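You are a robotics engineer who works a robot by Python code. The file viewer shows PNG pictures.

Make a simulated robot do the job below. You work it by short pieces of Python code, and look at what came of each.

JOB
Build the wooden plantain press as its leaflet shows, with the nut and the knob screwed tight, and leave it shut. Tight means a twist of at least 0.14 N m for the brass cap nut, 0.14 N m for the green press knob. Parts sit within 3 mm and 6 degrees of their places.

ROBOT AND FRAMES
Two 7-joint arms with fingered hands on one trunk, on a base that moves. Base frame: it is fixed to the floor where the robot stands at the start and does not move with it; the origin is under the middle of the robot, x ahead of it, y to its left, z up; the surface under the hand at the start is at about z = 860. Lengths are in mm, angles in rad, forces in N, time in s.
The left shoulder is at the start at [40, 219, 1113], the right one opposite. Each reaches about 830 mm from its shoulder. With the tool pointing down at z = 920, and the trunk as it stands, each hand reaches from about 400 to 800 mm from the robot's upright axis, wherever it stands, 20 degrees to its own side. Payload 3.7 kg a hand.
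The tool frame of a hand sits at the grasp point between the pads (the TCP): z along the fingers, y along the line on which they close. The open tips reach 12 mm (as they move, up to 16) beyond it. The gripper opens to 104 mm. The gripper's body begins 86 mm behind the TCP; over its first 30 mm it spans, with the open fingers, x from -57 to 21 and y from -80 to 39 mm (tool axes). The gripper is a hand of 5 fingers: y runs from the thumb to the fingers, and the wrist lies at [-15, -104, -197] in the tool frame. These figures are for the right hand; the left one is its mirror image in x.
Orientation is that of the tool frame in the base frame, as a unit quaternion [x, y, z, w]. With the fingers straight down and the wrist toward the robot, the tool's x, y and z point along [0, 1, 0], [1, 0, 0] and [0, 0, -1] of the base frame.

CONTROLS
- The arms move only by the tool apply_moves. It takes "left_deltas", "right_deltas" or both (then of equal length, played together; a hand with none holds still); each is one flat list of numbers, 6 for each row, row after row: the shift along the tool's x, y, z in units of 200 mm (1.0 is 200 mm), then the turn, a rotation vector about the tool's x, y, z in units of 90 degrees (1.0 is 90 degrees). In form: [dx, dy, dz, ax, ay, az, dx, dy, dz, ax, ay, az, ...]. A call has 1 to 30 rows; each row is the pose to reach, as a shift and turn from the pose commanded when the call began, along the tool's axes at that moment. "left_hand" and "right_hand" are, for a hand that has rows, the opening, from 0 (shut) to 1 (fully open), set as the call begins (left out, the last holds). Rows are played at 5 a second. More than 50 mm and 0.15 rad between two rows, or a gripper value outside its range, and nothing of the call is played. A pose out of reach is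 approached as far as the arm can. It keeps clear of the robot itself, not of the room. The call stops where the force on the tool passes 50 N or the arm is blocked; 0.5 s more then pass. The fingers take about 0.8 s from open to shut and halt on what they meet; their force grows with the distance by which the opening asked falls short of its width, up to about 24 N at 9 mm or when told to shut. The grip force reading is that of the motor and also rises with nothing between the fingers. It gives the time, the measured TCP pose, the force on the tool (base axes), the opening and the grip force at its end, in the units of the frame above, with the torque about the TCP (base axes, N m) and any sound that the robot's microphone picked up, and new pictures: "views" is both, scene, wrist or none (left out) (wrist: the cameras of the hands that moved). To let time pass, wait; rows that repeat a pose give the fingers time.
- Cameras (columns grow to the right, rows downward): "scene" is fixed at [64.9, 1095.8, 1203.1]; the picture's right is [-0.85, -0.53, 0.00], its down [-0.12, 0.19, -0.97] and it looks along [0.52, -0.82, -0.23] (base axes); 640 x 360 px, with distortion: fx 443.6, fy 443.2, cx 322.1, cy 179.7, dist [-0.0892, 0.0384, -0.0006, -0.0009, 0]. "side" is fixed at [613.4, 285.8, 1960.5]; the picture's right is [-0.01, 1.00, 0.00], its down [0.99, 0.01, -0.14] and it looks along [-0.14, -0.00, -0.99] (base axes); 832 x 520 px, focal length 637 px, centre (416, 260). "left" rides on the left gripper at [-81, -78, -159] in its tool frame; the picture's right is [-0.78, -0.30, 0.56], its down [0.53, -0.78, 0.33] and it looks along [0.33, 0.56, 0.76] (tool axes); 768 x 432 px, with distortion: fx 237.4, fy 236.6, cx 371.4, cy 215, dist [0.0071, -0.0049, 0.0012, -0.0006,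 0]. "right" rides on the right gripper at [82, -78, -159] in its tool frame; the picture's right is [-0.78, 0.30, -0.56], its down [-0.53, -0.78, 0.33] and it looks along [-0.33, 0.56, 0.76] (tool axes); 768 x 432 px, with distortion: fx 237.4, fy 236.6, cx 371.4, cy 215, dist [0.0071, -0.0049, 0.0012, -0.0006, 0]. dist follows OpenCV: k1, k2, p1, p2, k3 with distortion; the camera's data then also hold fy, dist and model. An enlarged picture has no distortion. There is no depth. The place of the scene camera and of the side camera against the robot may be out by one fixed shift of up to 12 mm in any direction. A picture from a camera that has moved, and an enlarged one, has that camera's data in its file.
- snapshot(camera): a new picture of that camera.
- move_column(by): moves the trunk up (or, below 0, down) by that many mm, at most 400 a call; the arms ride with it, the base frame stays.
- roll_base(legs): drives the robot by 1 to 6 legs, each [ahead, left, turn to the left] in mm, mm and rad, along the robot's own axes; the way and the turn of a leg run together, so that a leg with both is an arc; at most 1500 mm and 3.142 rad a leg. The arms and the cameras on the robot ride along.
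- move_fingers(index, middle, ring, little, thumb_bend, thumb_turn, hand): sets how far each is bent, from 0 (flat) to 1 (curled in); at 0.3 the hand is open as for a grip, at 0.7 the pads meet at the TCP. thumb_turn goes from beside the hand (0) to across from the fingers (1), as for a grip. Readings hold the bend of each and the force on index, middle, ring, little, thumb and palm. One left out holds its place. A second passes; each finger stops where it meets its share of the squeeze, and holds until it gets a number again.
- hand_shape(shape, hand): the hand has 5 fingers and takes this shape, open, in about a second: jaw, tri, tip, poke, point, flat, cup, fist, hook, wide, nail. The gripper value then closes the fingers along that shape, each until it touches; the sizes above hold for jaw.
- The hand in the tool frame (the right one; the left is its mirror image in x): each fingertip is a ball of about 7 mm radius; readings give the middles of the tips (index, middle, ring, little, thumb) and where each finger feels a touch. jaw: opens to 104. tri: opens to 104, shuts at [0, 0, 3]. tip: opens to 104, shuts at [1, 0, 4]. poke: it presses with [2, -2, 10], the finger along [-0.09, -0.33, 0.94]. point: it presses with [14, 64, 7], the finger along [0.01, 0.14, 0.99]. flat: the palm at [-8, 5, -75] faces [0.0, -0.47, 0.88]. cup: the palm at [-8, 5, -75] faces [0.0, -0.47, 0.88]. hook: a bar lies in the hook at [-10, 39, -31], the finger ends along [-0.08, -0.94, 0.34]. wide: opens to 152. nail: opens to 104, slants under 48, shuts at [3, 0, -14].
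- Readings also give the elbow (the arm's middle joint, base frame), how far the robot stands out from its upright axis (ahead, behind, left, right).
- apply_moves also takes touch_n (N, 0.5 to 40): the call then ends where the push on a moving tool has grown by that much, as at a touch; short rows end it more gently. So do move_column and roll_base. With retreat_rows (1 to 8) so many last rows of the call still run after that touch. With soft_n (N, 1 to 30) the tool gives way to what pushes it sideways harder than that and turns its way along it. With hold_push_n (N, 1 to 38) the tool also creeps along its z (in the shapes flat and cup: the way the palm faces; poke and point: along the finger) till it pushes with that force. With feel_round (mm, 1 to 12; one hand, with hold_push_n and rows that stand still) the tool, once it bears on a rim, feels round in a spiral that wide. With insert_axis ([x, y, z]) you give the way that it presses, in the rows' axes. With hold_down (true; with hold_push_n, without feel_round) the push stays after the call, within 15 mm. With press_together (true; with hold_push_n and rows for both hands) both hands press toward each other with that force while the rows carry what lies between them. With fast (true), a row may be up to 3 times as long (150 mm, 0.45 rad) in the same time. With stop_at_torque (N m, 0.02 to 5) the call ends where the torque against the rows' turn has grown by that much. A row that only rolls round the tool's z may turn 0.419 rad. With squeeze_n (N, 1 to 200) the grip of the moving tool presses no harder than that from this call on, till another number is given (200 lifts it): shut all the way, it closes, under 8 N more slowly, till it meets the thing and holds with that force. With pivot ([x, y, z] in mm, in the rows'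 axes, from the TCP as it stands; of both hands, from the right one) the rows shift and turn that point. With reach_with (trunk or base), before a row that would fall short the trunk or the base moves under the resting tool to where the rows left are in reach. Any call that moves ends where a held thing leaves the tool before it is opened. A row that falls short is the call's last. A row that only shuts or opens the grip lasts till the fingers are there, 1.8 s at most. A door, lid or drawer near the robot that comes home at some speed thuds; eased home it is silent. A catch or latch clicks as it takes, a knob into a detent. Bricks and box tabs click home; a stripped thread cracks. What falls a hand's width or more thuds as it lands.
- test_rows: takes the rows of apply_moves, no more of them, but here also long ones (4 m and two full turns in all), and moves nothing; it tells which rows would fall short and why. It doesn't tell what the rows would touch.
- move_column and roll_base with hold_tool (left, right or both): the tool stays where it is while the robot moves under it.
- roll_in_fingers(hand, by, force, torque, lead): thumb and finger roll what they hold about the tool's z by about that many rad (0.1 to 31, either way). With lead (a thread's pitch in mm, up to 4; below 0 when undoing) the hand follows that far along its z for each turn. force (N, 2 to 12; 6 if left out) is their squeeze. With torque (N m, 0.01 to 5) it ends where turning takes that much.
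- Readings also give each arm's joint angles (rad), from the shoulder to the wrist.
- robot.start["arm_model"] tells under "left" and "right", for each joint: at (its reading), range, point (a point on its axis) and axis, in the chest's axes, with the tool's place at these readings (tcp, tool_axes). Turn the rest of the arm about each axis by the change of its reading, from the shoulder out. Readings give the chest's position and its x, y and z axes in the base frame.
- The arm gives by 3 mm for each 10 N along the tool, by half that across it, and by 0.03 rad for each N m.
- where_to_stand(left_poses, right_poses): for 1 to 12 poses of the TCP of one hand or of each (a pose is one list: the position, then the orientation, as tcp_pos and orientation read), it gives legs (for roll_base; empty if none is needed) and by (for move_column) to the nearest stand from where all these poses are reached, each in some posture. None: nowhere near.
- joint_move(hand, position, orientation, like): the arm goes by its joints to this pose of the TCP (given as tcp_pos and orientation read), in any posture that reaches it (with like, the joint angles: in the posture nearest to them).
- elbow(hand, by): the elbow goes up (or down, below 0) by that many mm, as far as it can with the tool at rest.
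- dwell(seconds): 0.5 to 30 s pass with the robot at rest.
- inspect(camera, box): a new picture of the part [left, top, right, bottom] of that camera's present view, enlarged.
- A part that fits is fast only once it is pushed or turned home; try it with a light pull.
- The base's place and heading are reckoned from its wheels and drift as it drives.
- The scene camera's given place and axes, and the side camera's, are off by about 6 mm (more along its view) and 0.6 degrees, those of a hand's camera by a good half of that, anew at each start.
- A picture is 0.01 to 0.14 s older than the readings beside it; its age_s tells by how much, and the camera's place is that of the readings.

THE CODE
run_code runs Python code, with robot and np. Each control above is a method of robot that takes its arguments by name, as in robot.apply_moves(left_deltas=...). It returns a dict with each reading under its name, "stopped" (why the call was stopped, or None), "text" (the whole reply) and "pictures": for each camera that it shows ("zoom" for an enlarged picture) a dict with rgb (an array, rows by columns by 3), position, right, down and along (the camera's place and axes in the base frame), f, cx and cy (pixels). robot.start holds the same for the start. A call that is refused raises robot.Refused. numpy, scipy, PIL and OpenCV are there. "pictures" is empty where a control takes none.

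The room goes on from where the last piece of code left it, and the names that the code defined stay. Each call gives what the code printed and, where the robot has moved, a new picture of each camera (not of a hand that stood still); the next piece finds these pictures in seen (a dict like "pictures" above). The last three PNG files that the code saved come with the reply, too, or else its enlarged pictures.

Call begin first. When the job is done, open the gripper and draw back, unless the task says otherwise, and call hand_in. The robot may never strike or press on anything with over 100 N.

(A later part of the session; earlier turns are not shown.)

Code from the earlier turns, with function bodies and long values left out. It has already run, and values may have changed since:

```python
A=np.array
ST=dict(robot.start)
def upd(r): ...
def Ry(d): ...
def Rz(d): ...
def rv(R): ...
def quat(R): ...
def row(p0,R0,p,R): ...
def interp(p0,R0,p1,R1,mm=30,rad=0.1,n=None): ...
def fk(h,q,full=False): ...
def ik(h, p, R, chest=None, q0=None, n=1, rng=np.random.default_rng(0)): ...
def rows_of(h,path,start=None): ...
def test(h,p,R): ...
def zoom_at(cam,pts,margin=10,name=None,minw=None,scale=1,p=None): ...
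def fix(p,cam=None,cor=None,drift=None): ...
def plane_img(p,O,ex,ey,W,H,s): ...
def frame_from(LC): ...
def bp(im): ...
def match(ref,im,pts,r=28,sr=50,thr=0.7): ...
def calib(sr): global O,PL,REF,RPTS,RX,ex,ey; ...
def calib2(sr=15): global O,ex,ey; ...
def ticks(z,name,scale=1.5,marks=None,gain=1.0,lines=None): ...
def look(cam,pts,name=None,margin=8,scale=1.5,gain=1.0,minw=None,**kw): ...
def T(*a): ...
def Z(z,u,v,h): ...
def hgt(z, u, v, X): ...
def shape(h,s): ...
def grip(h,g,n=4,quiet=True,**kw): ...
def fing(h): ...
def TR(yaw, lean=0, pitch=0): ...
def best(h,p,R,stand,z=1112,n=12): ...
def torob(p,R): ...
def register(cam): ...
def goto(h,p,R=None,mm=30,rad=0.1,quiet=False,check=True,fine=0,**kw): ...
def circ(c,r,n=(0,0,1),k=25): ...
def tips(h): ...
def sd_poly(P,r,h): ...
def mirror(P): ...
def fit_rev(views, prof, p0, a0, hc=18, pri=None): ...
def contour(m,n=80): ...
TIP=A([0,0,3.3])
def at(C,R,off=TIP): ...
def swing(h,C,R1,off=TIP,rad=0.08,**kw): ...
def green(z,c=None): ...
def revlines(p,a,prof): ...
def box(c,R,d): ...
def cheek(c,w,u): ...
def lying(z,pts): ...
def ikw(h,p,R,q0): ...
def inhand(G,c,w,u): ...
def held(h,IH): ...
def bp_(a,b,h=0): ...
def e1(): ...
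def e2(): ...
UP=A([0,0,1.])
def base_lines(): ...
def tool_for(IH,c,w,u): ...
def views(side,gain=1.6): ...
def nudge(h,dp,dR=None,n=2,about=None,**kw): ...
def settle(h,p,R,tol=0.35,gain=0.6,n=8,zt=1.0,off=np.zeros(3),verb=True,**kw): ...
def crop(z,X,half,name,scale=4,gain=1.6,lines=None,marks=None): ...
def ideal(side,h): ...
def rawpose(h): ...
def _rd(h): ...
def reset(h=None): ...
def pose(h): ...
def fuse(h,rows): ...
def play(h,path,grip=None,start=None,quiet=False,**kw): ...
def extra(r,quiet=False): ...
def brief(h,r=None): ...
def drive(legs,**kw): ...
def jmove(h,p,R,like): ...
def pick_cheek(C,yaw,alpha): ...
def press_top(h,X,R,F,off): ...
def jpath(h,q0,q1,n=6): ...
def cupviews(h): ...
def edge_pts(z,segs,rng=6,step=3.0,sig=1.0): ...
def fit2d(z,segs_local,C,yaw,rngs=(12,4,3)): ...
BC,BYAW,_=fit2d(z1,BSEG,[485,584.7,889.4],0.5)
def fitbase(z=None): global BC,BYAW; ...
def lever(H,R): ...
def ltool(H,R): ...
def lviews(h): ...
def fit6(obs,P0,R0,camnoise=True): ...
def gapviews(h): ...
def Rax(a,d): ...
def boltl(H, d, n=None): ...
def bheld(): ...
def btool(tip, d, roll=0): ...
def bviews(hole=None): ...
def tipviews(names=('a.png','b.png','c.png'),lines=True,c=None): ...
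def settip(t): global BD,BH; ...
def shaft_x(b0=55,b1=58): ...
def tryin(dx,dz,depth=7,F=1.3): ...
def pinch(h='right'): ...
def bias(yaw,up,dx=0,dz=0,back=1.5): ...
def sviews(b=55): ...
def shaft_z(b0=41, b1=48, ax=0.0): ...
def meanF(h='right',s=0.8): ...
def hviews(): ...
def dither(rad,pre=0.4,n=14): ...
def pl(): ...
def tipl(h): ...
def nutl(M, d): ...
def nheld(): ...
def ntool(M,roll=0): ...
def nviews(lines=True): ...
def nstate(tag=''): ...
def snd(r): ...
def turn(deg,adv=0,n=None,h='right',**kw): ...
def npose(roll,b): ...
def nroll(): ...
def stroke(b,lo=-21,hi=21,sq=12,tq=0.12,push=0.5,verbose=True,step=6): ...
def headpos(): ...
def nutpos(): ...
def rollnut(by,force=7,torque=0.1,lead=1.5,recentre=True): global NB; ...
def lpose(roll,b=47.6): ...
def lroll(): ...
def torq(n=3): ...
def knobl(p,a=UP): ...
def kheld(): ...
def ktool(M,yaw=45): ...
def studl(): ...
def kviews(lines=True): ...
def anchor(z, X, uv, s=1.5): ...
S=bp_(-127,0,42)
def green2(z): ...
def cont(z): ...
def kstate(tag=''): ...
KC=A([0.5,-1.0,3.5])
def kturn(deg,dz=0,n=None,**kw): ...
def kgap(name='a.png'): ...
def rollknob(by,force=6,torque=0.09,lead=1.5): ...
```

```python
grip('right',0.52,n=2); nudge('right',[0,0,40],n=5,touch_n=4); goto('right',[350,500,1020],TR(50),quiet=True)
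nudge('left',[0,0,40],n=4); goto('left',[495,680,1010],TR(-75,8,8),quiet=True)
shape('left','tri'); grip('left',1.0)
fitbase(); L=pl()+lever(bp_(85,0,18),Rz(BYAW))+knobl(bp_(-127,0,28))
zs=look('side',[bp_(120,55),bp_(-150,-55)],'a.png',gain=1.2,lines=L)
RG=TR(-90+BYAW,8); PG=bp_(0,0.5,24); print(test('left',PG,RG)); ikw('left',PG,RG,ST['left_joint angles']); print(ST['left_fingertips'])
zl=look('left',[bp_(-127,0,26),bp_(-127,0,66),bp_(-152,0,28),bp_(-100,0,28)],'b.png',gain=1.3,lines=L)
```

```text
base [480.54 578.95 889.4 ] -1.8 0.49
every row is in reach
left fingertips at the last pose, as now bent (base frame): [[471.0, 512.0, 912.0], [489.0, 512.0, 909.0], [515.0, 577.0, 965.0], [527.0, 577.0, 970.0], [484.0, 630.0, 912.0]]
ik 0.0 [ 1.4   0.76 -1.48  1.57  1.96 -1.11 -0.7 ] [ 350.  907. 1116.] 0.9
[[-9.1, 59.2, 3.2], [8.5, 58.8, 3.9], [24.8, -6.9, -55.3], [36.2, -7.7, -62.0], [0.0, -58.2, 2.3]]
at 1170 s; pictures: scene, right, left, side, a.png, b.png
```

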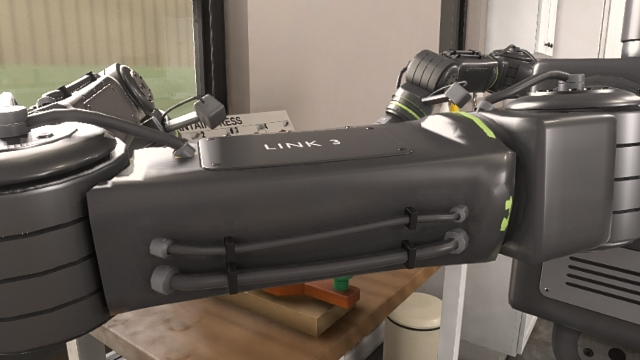

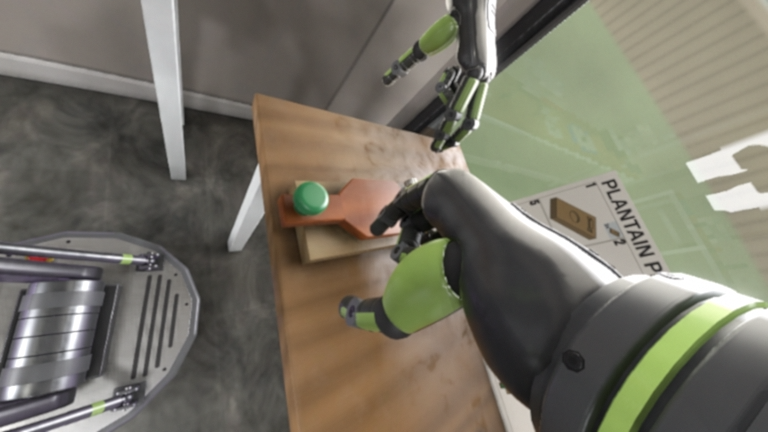

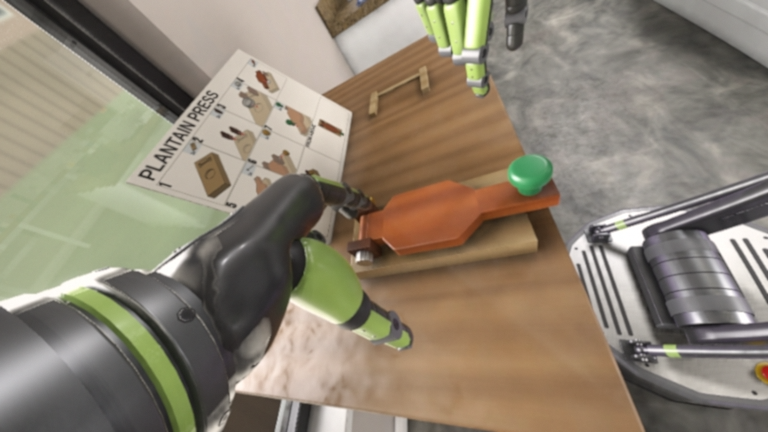

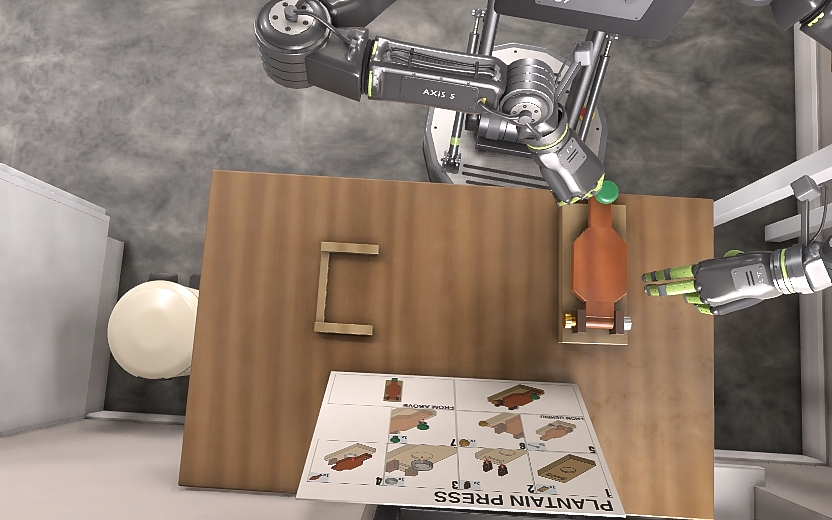

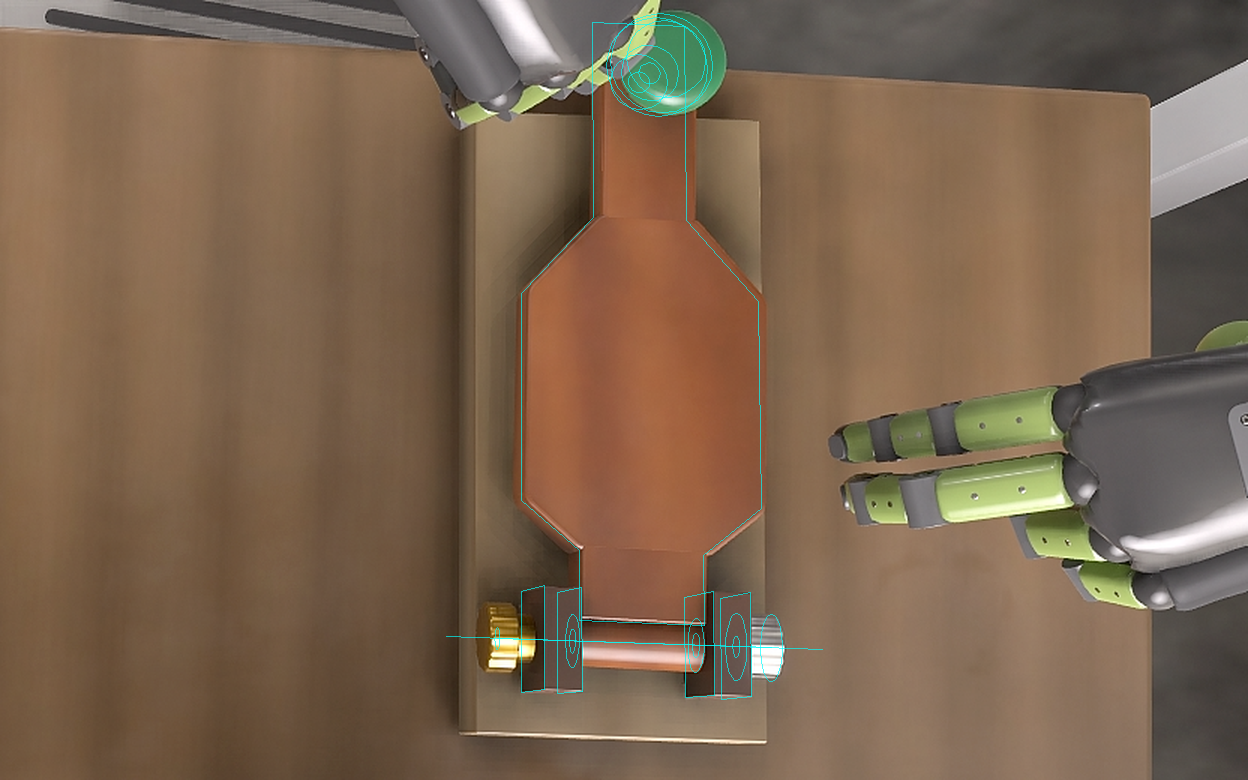

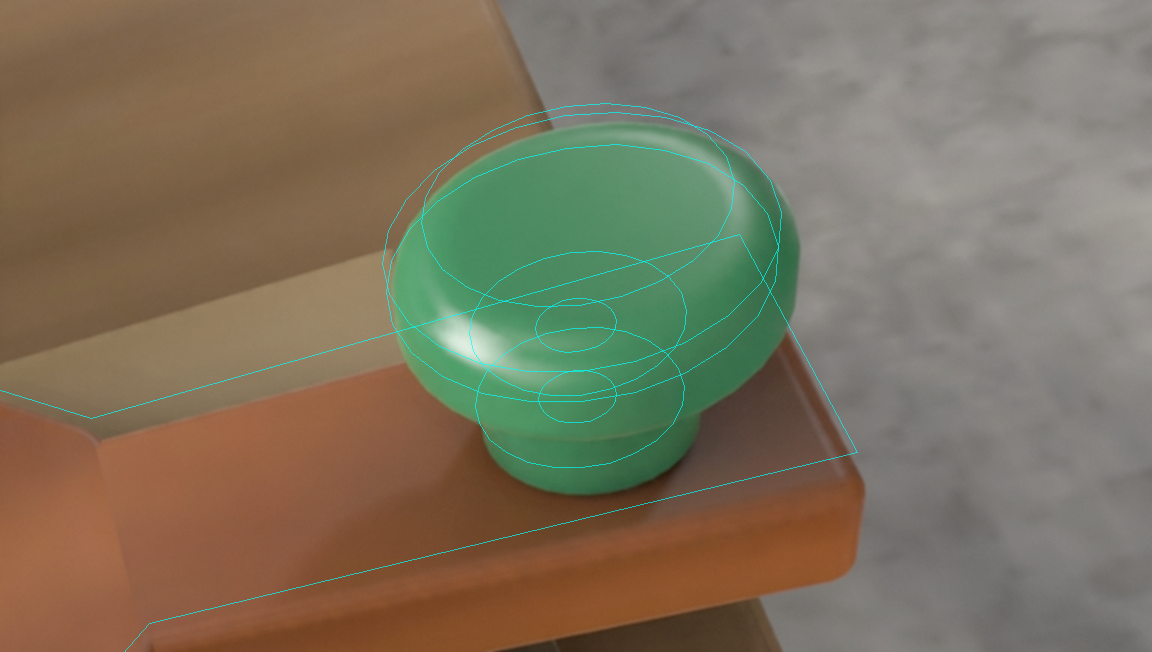

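```python
print(BC,BYAW)
brief('left');brief('right')
```

```text
[480.54 578.95 889.4 ] -1.7977132539485834
left t 1167.5 p [ 494.87  680.21 1010.4 ] z [-0.1  -0.17 -0.98] y [ 0.27 -0.95  0.14] F [0.5, 0.6, -0.1] M [-0.01, 0.0, -0.02] open 97.1 gf 0.1 ff [0.0, 0.0, 0.0, 0.0, 0.0, 0.0] 
right t 1167.5 p [ 349.63  500.   1020.23] z [-0.  0. -1.] y [0.64 0.77 0.  ] F [-0.2, 0.3, 0.4] M [0.01, -0.02, -0.02] open 51.6 gf 0.0 ff [0.0, 0.0, 0.0, 0.1, 0.0, 0.0]
at 1170 s; pictures: none, as the robot has not moved
```

```python
print(KC,TIP)
z=look('side',[bp_(-160,-70),bp_(130,70),bp_(-160,70,60),bp_(130,-70,60)],'s.png',scale=1.5,lines=lever(bp_(85,0,18),Rz(BYAW)))
```

```text
[ 0.5 -1.   3.5] [0.  0.  3.3]
at 1172 s; pictures: s.png
```

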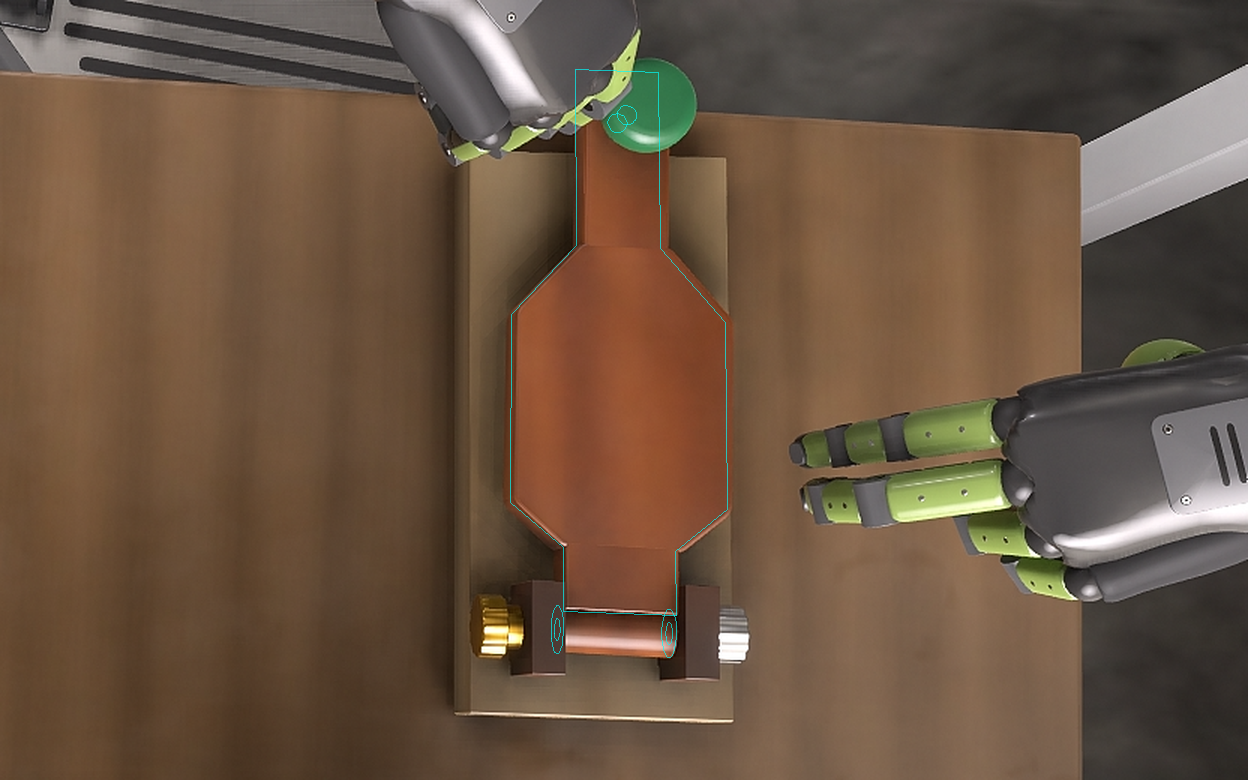

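```python
PG=bp_(0,1.7,23.5); RG=TR(-90+BYAW,8)
print(tips('left'))
goto('left',at(PG,RG)+[0,0,70],RG)
goto('left',at(PG,RG)+[0,0,22],RG,mm=15,touch_n=3,fine=1)
T=A(tips('left')); print(((T-BC)@Rz(BYAW)).round(1))
z=look('left',[bp_(-50,-60,28),bp_(50,60,28),bp_(-50,60,28),bp_(50,-60,60)],'a.png',scale=1.3,gain=1.3,lines=lever(bp_(85,0,18),Rz(BYAW)))
z=look('side',[bp_(-160,-70),bp_(130,70),bp_(-160,70,60),bp_(130,-70,60)],'s.png',scale=1.5,lines=lever(bp_(85,0,18),Rz(BYAW)))
```

```text
[[ 502.07  621.   1016.77]
 [ 518.73  625.75 1013.59]
 [ 522.04  702.57 1060.22]
 [ 533.38  707.39 1065.1 ]
 [ 478.72  735.2  1000.03]]
left t 1176.0 p [481.43 580.05 986.68] z [-0.14  0.   -0.99] y [-0.03 -1.    0.  ] F [-0.4, 0.9, -0.3] M [0.01, -0.02, -0.01] open 96.9 gf 0.0 ff [0.0, 0.0, 0.0, 0.0, 0.0, 0.0] 
   err [ 0.38 -0.59  0.51] 0.13 q [1.501, 0.754, -1.389, 1.583, 1.995, -1.237, -0.606] elbow [353.2, 908.1, 1142.9]
left t 1178.7 p [481.06 580.62 938.2 ] z [-0.14  0.   -0.99] y [-0.03 -1.    0.  ] F [-0.5, 0.6, -0.5] M [-0.02, 0.02, -0.01] open 96.9 gf 0.1 ff [0.1, 0.0, 0.0, 0.1, 0.1, 0.1] 
   err [ 0.01 -0.01  0.03] 0.1 q [1.405, 0.759, -1.405, 1.588, 1.943, -1.168, -0.651] elbow [348.7, 910.9, 1120.8]
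[[ -8.9 -57.5  47. ]
 [  8.4 -57.1  43.8]
 [ 32.7   8.7 100.1]
 [ 44.9   9.5 105.1]
 [  0.1  59.9  46.5]]
at 1180 s; pictures: scene, left, side, a.png, s.png
```

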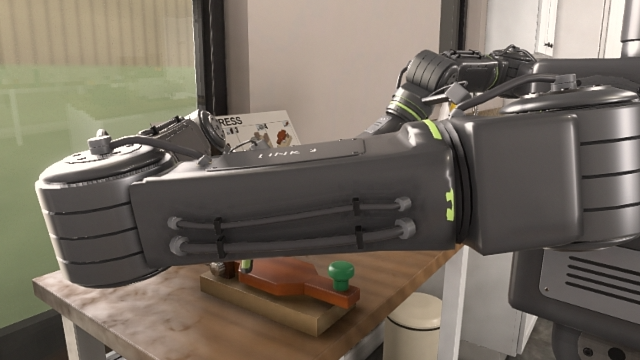

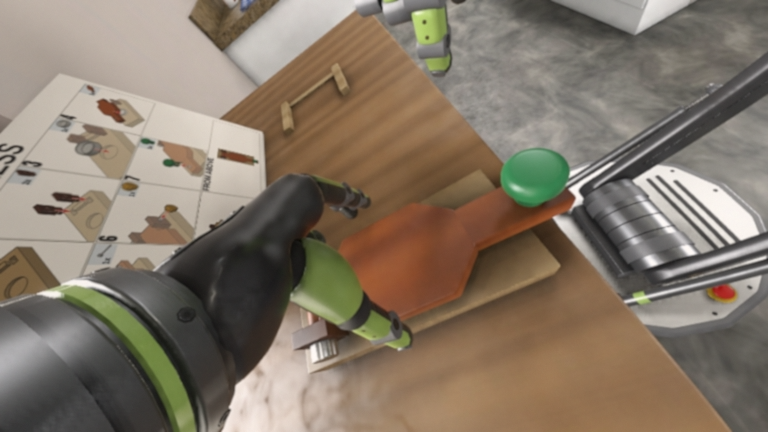

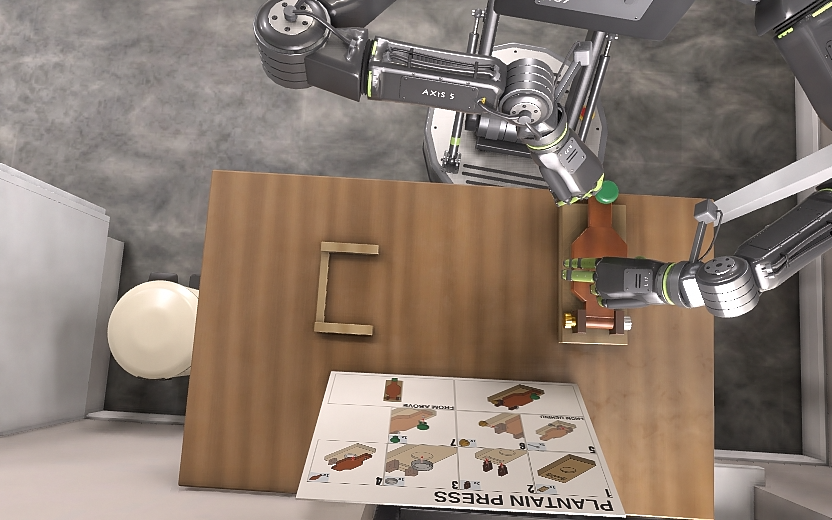

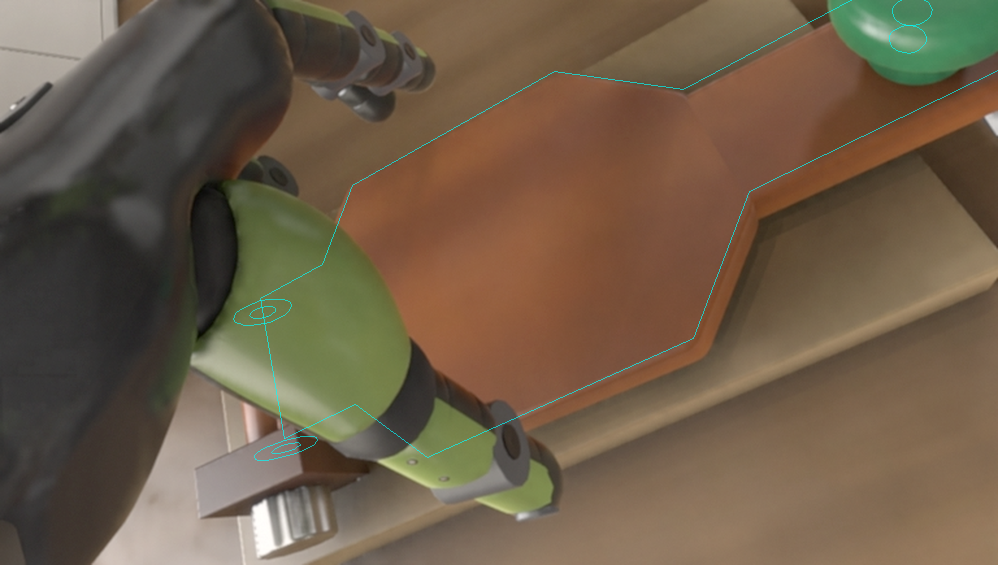

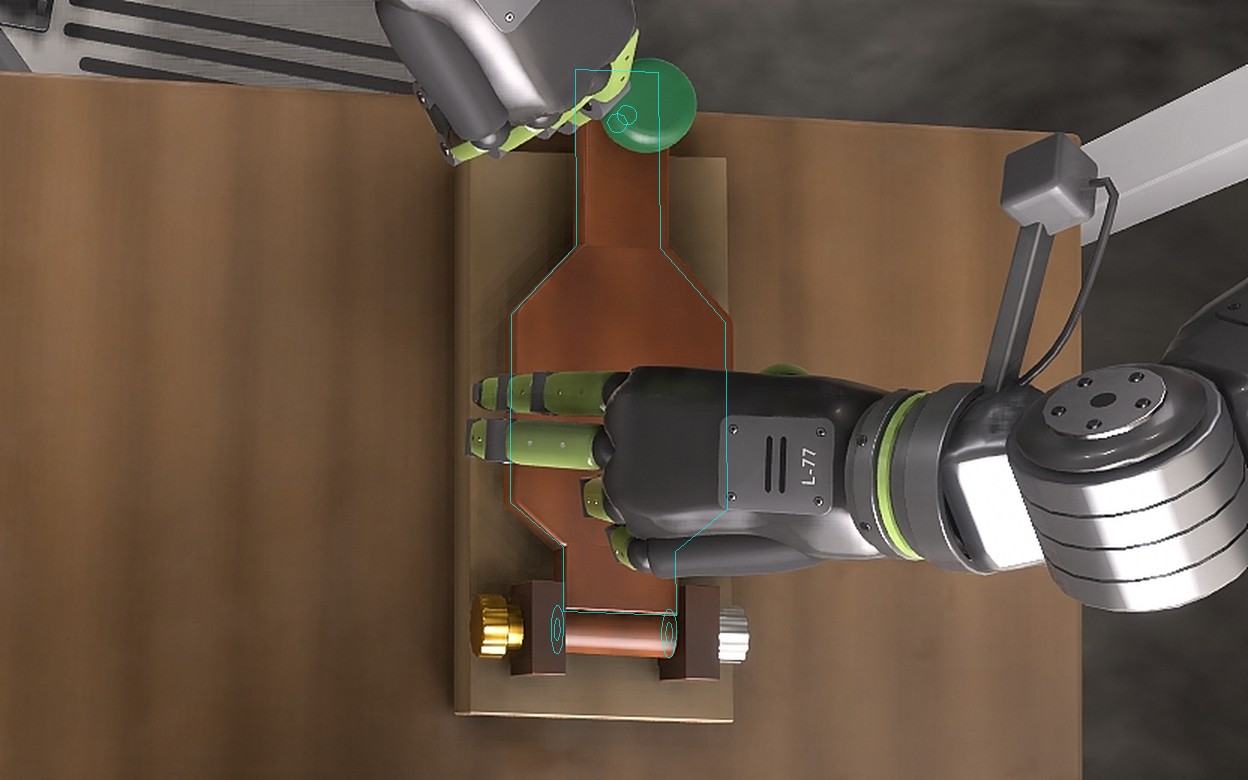

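```python
PG=bp_(0,1.7,21.5)
goto('left',at(PG,RG),RG,mm=8,touch_n=2.5,fine=1)
T=A(tips('left')); print(((T-BC)@Rz(BYAW)).round(1))
grip('left',0.0,n=8,quiet=False,squeeze_n=6)
T=A(tips('left')); print(((T-BC)@Rz(BYAW)).round(1))
print(meanF('left'))
z=look('left',[bp_(-50,-60,28),bp_(50,60,28),bp_(-50,60,28),bp_(50,-60,60)],'a.png',scale=1.3,gain=1.3,lines=lever(bp_(85,0,18),Rz(BYAW)))
z=look('side',[bp_(-160,-70),bp_(130,70),bp_(-160,70,60),bp_(130,-70,60)],'s.png',scale=1.5,lines=lever(bp_(85,0,18),Rz(BYAW)))
```

```text
left t 1183.5 p [481.3  580.49 914.07] z [-0.14  0.   -0.99] y [-0.03 -1.    0.  ] F [0.0, 1.1, -0.4] M [0.01, -0.01, -0.01] open 96.9 gf 0.1 ff [0.0, 0.0, 0.0, 0.0, 0.0, 0.0] 
   err [ 0.25 -0.15 -0.09] 0.06 q [1.414, 0.759, -1.484, 1.576, 1.965, -1.105, -0.691] elbow [349.8, 910.8, 1118.8]
[[ -8.7 -57.7  22.8]
 [  8.6 -57.2  19.7]
 [ 33.    8.5  76. ]
 [ 45.2   9.3  81. ]
 [  0.4  59.8  22.3]]
left t 1185.9 p [481.3  580.49 914.07] z [-0.14  0.   -0.99] y [-0.03 -1.    0.  ] F [0.5, -1.0, 0.1] M [-0.01, 0.02, 0.04] open 82.6 gf 6.1 ff [4.2, 2.6, 0.0, 0.0, 6.6, 0.1] 
   >> left_mean force: [0.21, 0.05, 0.06] | left_touch: [[-8.5, 46.5, 1.2], [8.7, 46.5, 2.8], -, -, [1.0, -43.7, 1.4]] | right_mean force: [0.05, 0.1, 0.11]
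[[ -8.5 -49.7  22.2]
 [  8.7 -50.5  20.5]
 [ 34.8   8.   85.9]
 [ 46.9   7.9  88.5]
 [  0.2  51.3  21.4]]
(array([ 0. , -0.4,  0.7]), array([0.01, 0.03, 0.03]))
at 1187 s; pictures: scene, left, side, a.png, s.png
```

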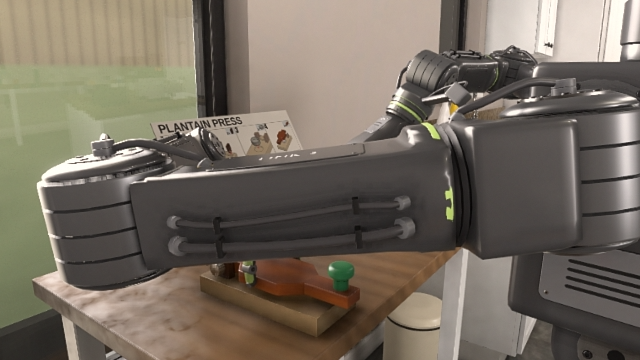

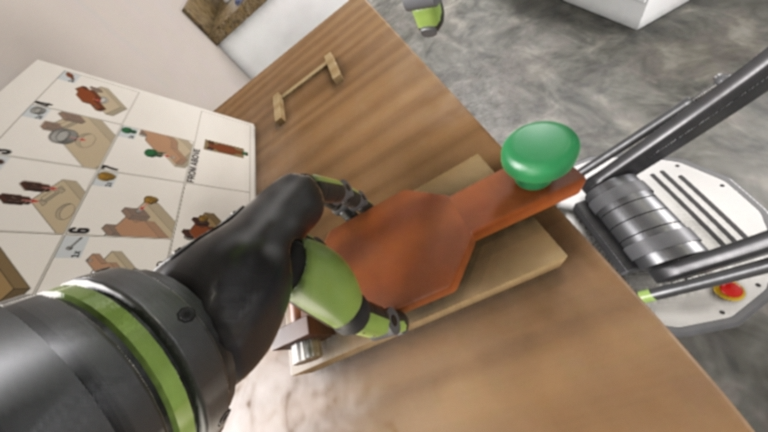

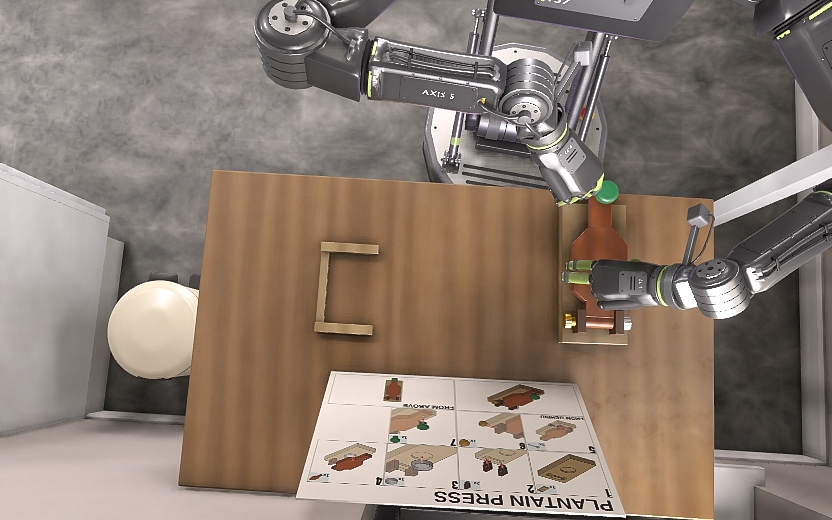

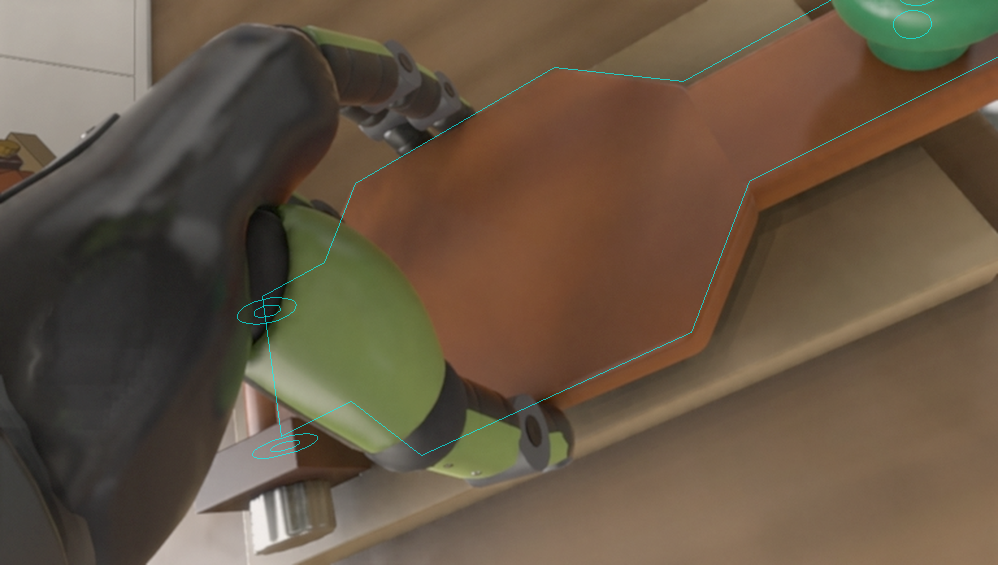

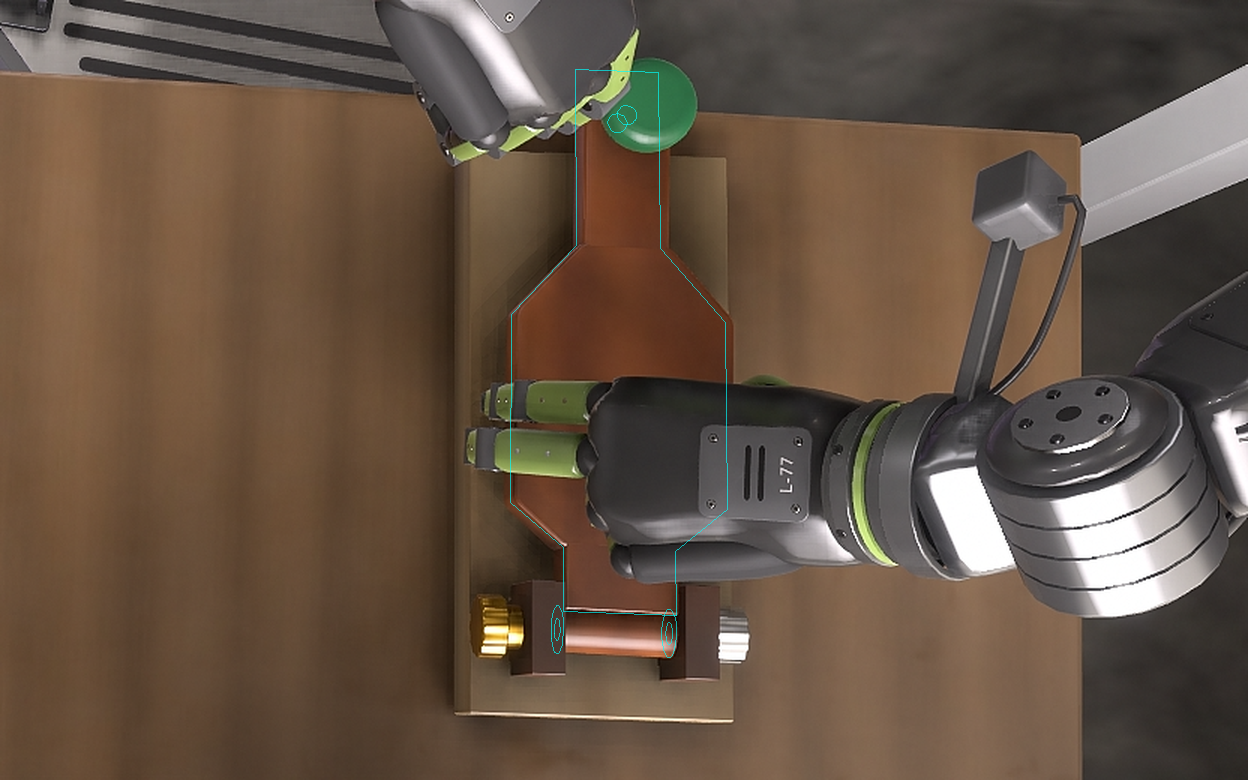

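```python
grip('left',0.0,n=5,quiet=False,squeeze_n=16)
print(meanF('left'))
K=bp_(-127.5,3,0); K[2]=944.8
RK=TR(65)
PK=K-RK@KC
print(PK, test('right',PK,RK), test('right',K-TR(25)@KC,TR(25)))
goto('right',PK+[0,0,60],RK,touch_n=4)
goto('right',PK+[0,0,24],RK,mm=12,touch_n=3,fine=1)
print(tips('right'))
z=look('left',[bp_(-127,0,20),bp_(-127,0,100),bp_(-162,0,28),bp_(-90,0,28),bp_(-127,35,8),bp_(-127,-35,50)],'a.png',gain=1.4,scale=1.2,lines=knobl(bp_(-127.5,3,28)))
z=look('right',[bp_(-127,0,20),bp_(-127,0,100),bp_(-162,0,28),bp_(-90,0,28),bp_(-127,35,8),bp_(-127,-35,50)],'b.png',gain=1.4,scale=1.2,lines=knobl(bp_(-127.5,3,28)))
```

```text
left t 1187.8 p [481.3  580.49 914.07] z [-0.14  0.   -0.99] y [-0.03 -1.    0.  ] F [1.3, -0.6, 1.0] M [0.03, -0.04, -0.02] open 84.6 gf 16.1 ff [9.2, 7.2, 0.0, 0.0, 16.5, 0.1] 
   >> left_mean force: [0.31, 0.13, 0.68] | left_touch: [[-8.6, 45.9, 1.8], [9.4, 46.4, 4.5], -, -, [-0.2, -43.6, 1.1]] | right_mean force: [0.0, -0.01, 0.11]
(array([1. , 0.7, 1.3]), array([ 0.06, -0.03, -0.01]))
[354.07 586.65 948.3 ] every row is in reach
right fingertips at the last pose, as now bent (base frame): [[369.0, 610.0, 945.0], [362.0, 572.0, 996.0], [374.0, 563.0, 1004.0], [384.0, 557.0, 1011.0], [340.0, 548.0, 946.0]] every row is in reach
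right fingertips at the last pose, as now bent (base frame): [[385.0, 593.0, 945.0], [355.0, 569.0, 996.0], [359.0, 554.0, 1004.0], [363.0, 543.0, 1011.0], [323.0, 564.0, 946.0]]
right t 1192.5 p [ 353.83  587.23 1007.9 ] z [-0. -0. -1.] y [ 0.42  0.91 -0.  ] F [0.6, -0.3, -0.8] M [-0.03, 0.04, -0.02] open 51.6 gf 0.1 ff [0.1, 0.1, 0.1, 0.0, 0.1, 0.1] 
   err [-0.24  0.59 -0.4 ] 0.12 q [1.77, 0.319, -1.597, 2.002, 1.484, -0.932, 0.466] elbow [278.8, 187.9, 1215.7]
right t 1194.5 p [354.47 586.59 972.22] z [-0. -0. -1.] y [ 0.42  0.91 -0.  ] F [-0.2, 0.8, -0.5] M [-0.05, -0.02, 0.01] open 51.6 gf 0.1 ff [0.0, 0.1, 0.0, 0.1, 0.0, 0.1] 
   err [ 0.4  -0.06 -0.08] 0.07 q [1.716, 0.316, -1.663, 2.012, 1.381, -0.881, 0.497] elbow [286.4, 188.8, 1199.7]
[[ 368.79  616.32  968.79]
 [ 359.49  579.11 1019.83]
 [ 373.66  569.97 1027.43]
 [ 384.21  563.73 1034.92]
 [ 339.38  555.22  968.76]]
at 1194 s; pictures: scene, right, side, a.png, b.png
```

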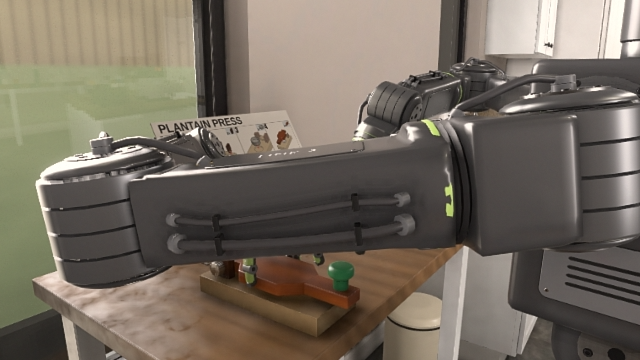

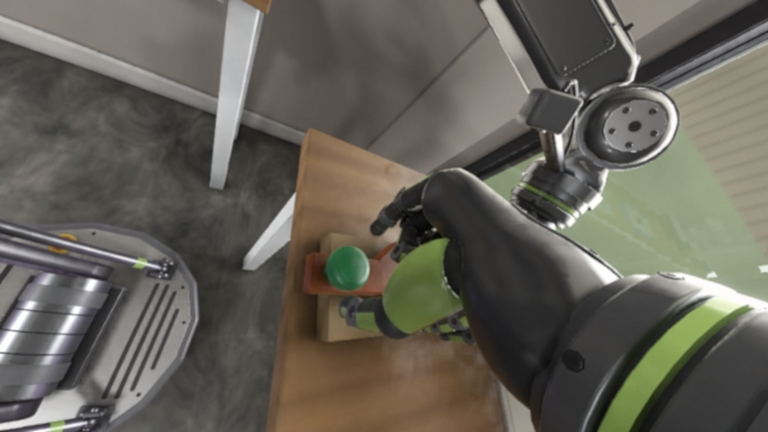

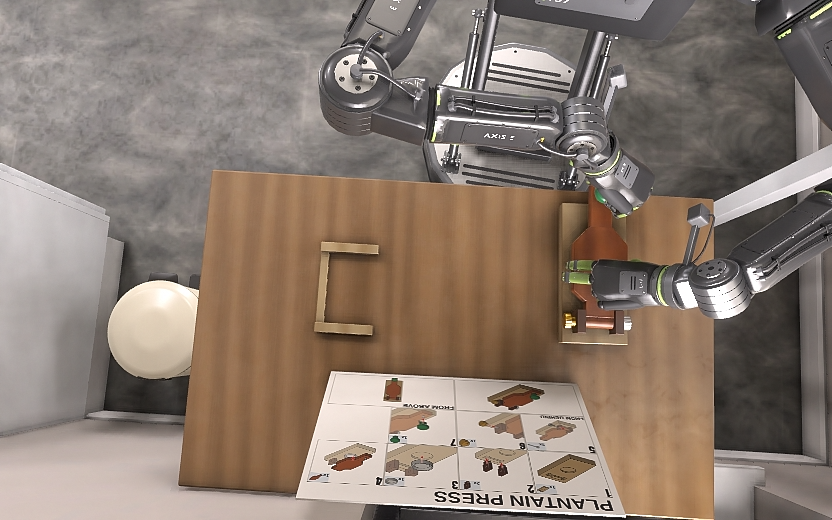

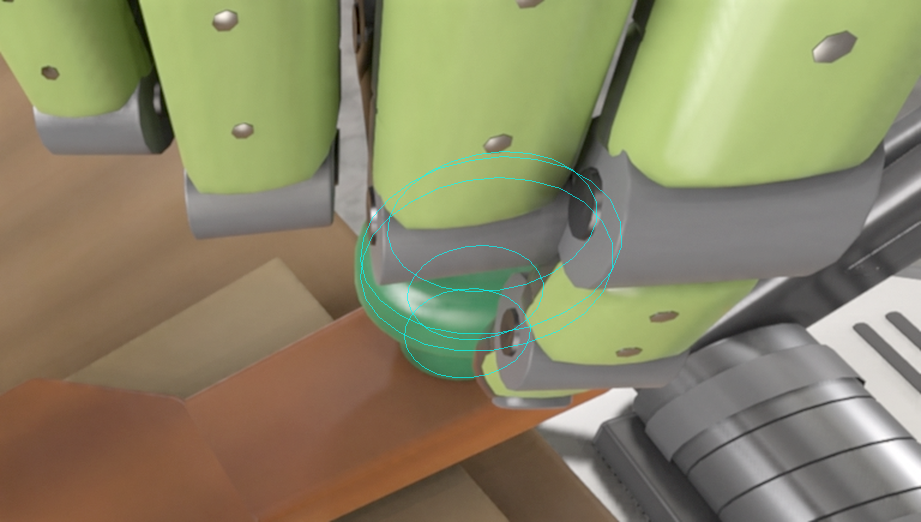

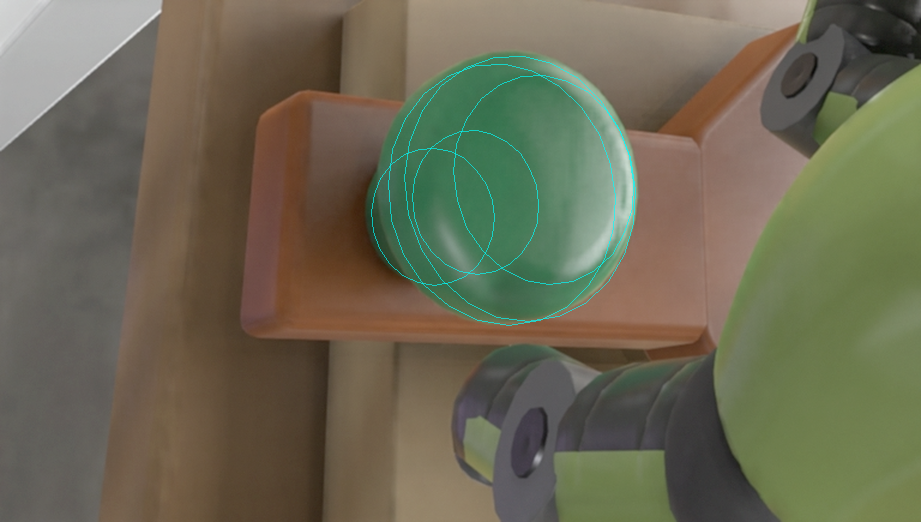

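```python
goto('right',PK,RK,mm=8,touch_n=2.5,fine=1)
grip('right',0.0,n=8,quiet=False,squeeze_n=6)
print(tips('right')[[0,4]], ST['right_touch'] if 'right_touch' in ST else '')
def mz(n=4):
    a=[];F=[]
    for i in range(n):
        r=upd(robot.dwell(seconds=0.5)); snd(r)
        pl_,_=pose('left'); pr_,_=pose('right')
        Ml=A(ST['left_moment'])+np.cross((pl_-K)/1000,A(ST['left_contact_force']))
        Mr=A(ST['right_moment'])+np.cross((pr_-K)/1000,A(ST['right_contact_force']))
        a.append([Mr[2],Ml[2],ST['left_moment'][2]]); F.append(ST['right_contact_force']+ST['left_contact_force'])
    return np.mean(a,0).round(3),np.mean(F,0).round(1)
print(mz())
z=look('right',[bp_(-127,0,20),bp_(-127,0,100),bp_(-162,0,28),bp_(-90,0,28),bp_(-127,35,8),bp_(-127,-35,50)],'b.png',gain=1.4,scale=1.2,lines=knobl(bp_(-127.5,3,28)))
```

```text
right t 1196.3 p [354.27 586.64 948.32] z [ 0.  0. -1.] y [0.42 0.91 0.  ] F [0.2, 0.7, 0.1] M [-0.04, 0.03, -0.01] open 51.6 gf 0.1 ff [0.0, 0.0, 0.0, 0.0, 0.0, 0.0] 
   err [ 0.2  -0.01  0.02] 0.06 q [1.665, 0.314, -1.696, 2.018, 1.306, -0.855, 0.51] elbow [283.2, 189.1, 1184.6]
right t 1199.4 p [354.27 586.64 948.32] z [ 0.  0. -1.] y [0.42 0.91 0.  ] F [0.4, -0.7, 0.3] M [0.0, 0.0, -0.01] open 29.4 gf 5.8 ff [4.8, 0.0, 0.0, 0.1, 4.7, 0.0] 
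   >> left_mean force: [1.36, 0.05, 0.81] | left_touch: [[-9.3, 46.6, 0.7], [9.2, 45.8, 4.0], -, -, [-1.3, -44.0, 1.3]] | right_mean force: [0.4, -0.26, 0.2] | right_touch: [[1.2, 16.0, 4.4], -, -, -, [0.9, -20.3, 4.8]]
[[364.06 605.8  944.63]
 [343.   562.66 945.01]] [[1.2, 16.0, 4.4], None, None, None, [0.9, -20.3, 4.8]]
(array([0.02, 0.06, 0.04]), array([ 1.4, -0. ,  0.8,  1.9,  0. ,  0.3]))
at 1201 s; pictures: scene, right, side, b.png
```

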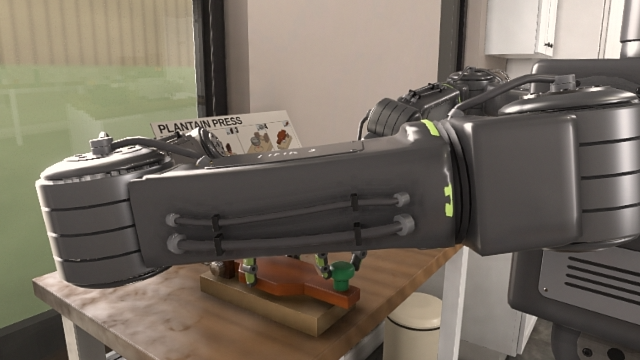

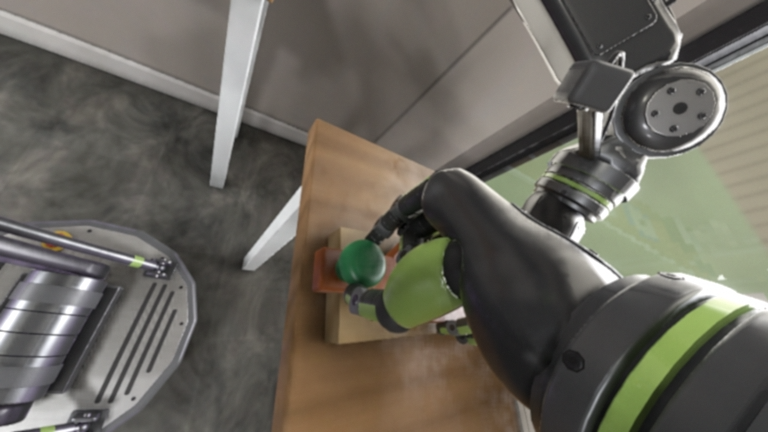

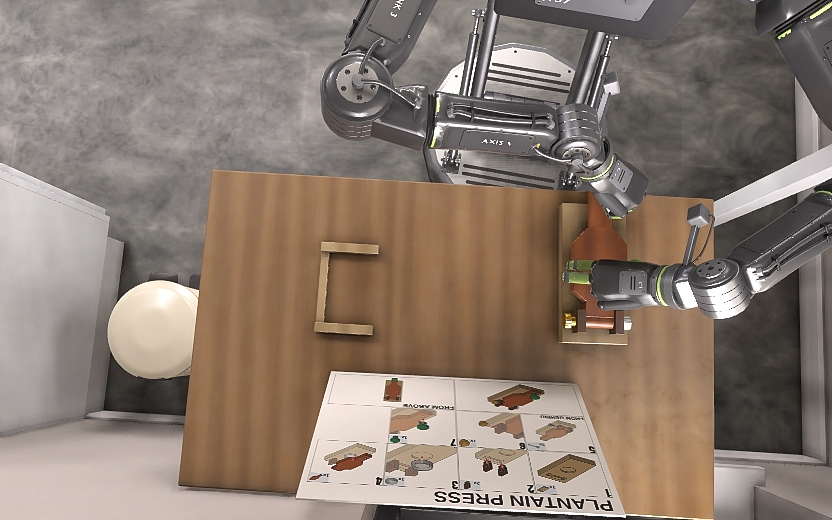

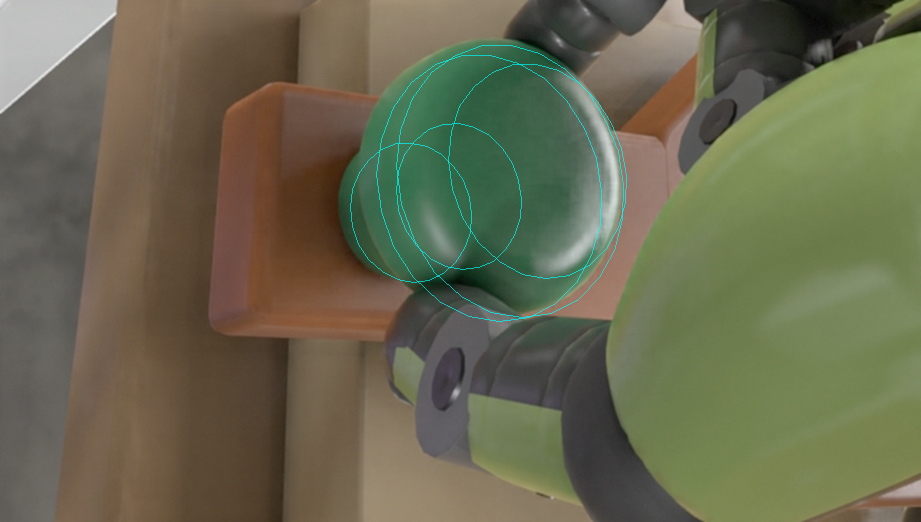

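```python
grip('right',0.0,n=5,quiet=False,squeeze_n=16)
KC=A([1.0,-2.0,3.5]); p,R=pose('right'); K=p+R@KC; print(K)
print(0,mz())
tot=0
for i in range(5):
    r=kturn(5); tot+=5
    m,F=mz(4); print(tot,m,F,ST['right_opening'] if 'right_opening' in ST else '',ST['right_touch'][0],ST['right_touch'][4],ST['right_finger forces'])
    if m[0]>0.17 or r['stopped']: break
```

```text
right t 1202.5 p [354.27 586.64 948.32] z [ 0.  0. -1.] y [0.42 0.91 0.  ] F [1.1, -0.4, 1.1] M [0.0, -0.01, 0.02] open 27.8 gf 16.0 ff [15.5, 0.0, 0.1, 0.0, 15.5, 0.1] 
   >> left_mean force: [1.55, -0.01, 0.45] | left_touch: [[-8.9, 46.7, 0.5], [9.0, 45.6, 3.5], -, -, [0.5, -44.0, 1.0]] | right_mean force: [1.05, -0.22, 0.5] | right_touch: [[0.7, 16.2, 4.3], -, -, -, [1.6, -20.4, 3.6]]
[352.52 585.25 944.82]
0 (array([0.02, 0.03, 0.02]), array([ 0.7, -0.6,  0.6,  1.1,  0. ,  0.6]))
5 [ 0.09 -0.14 -0.04] [ 1.   0.1  0.2 -0.  -0.8  0.6] 27.7 [0.4, 15.7, 4.9] [0.5, -20.0, 4.1] [15.3, 0.1, 0.0, 0.0, 14.0, 0.1]
10 [ 0.19 -0.01 -0.03] [2.1 0.3 0.1 0.4 0.1 0.6] 27.2 [0.6, 16.5, 5.3] [1.1, -20.5, 3.9] [15.0, 0.0, 0.1, 0.0, 14.3, 0.0]
at 1211 s; pictures: scene, right, side
```

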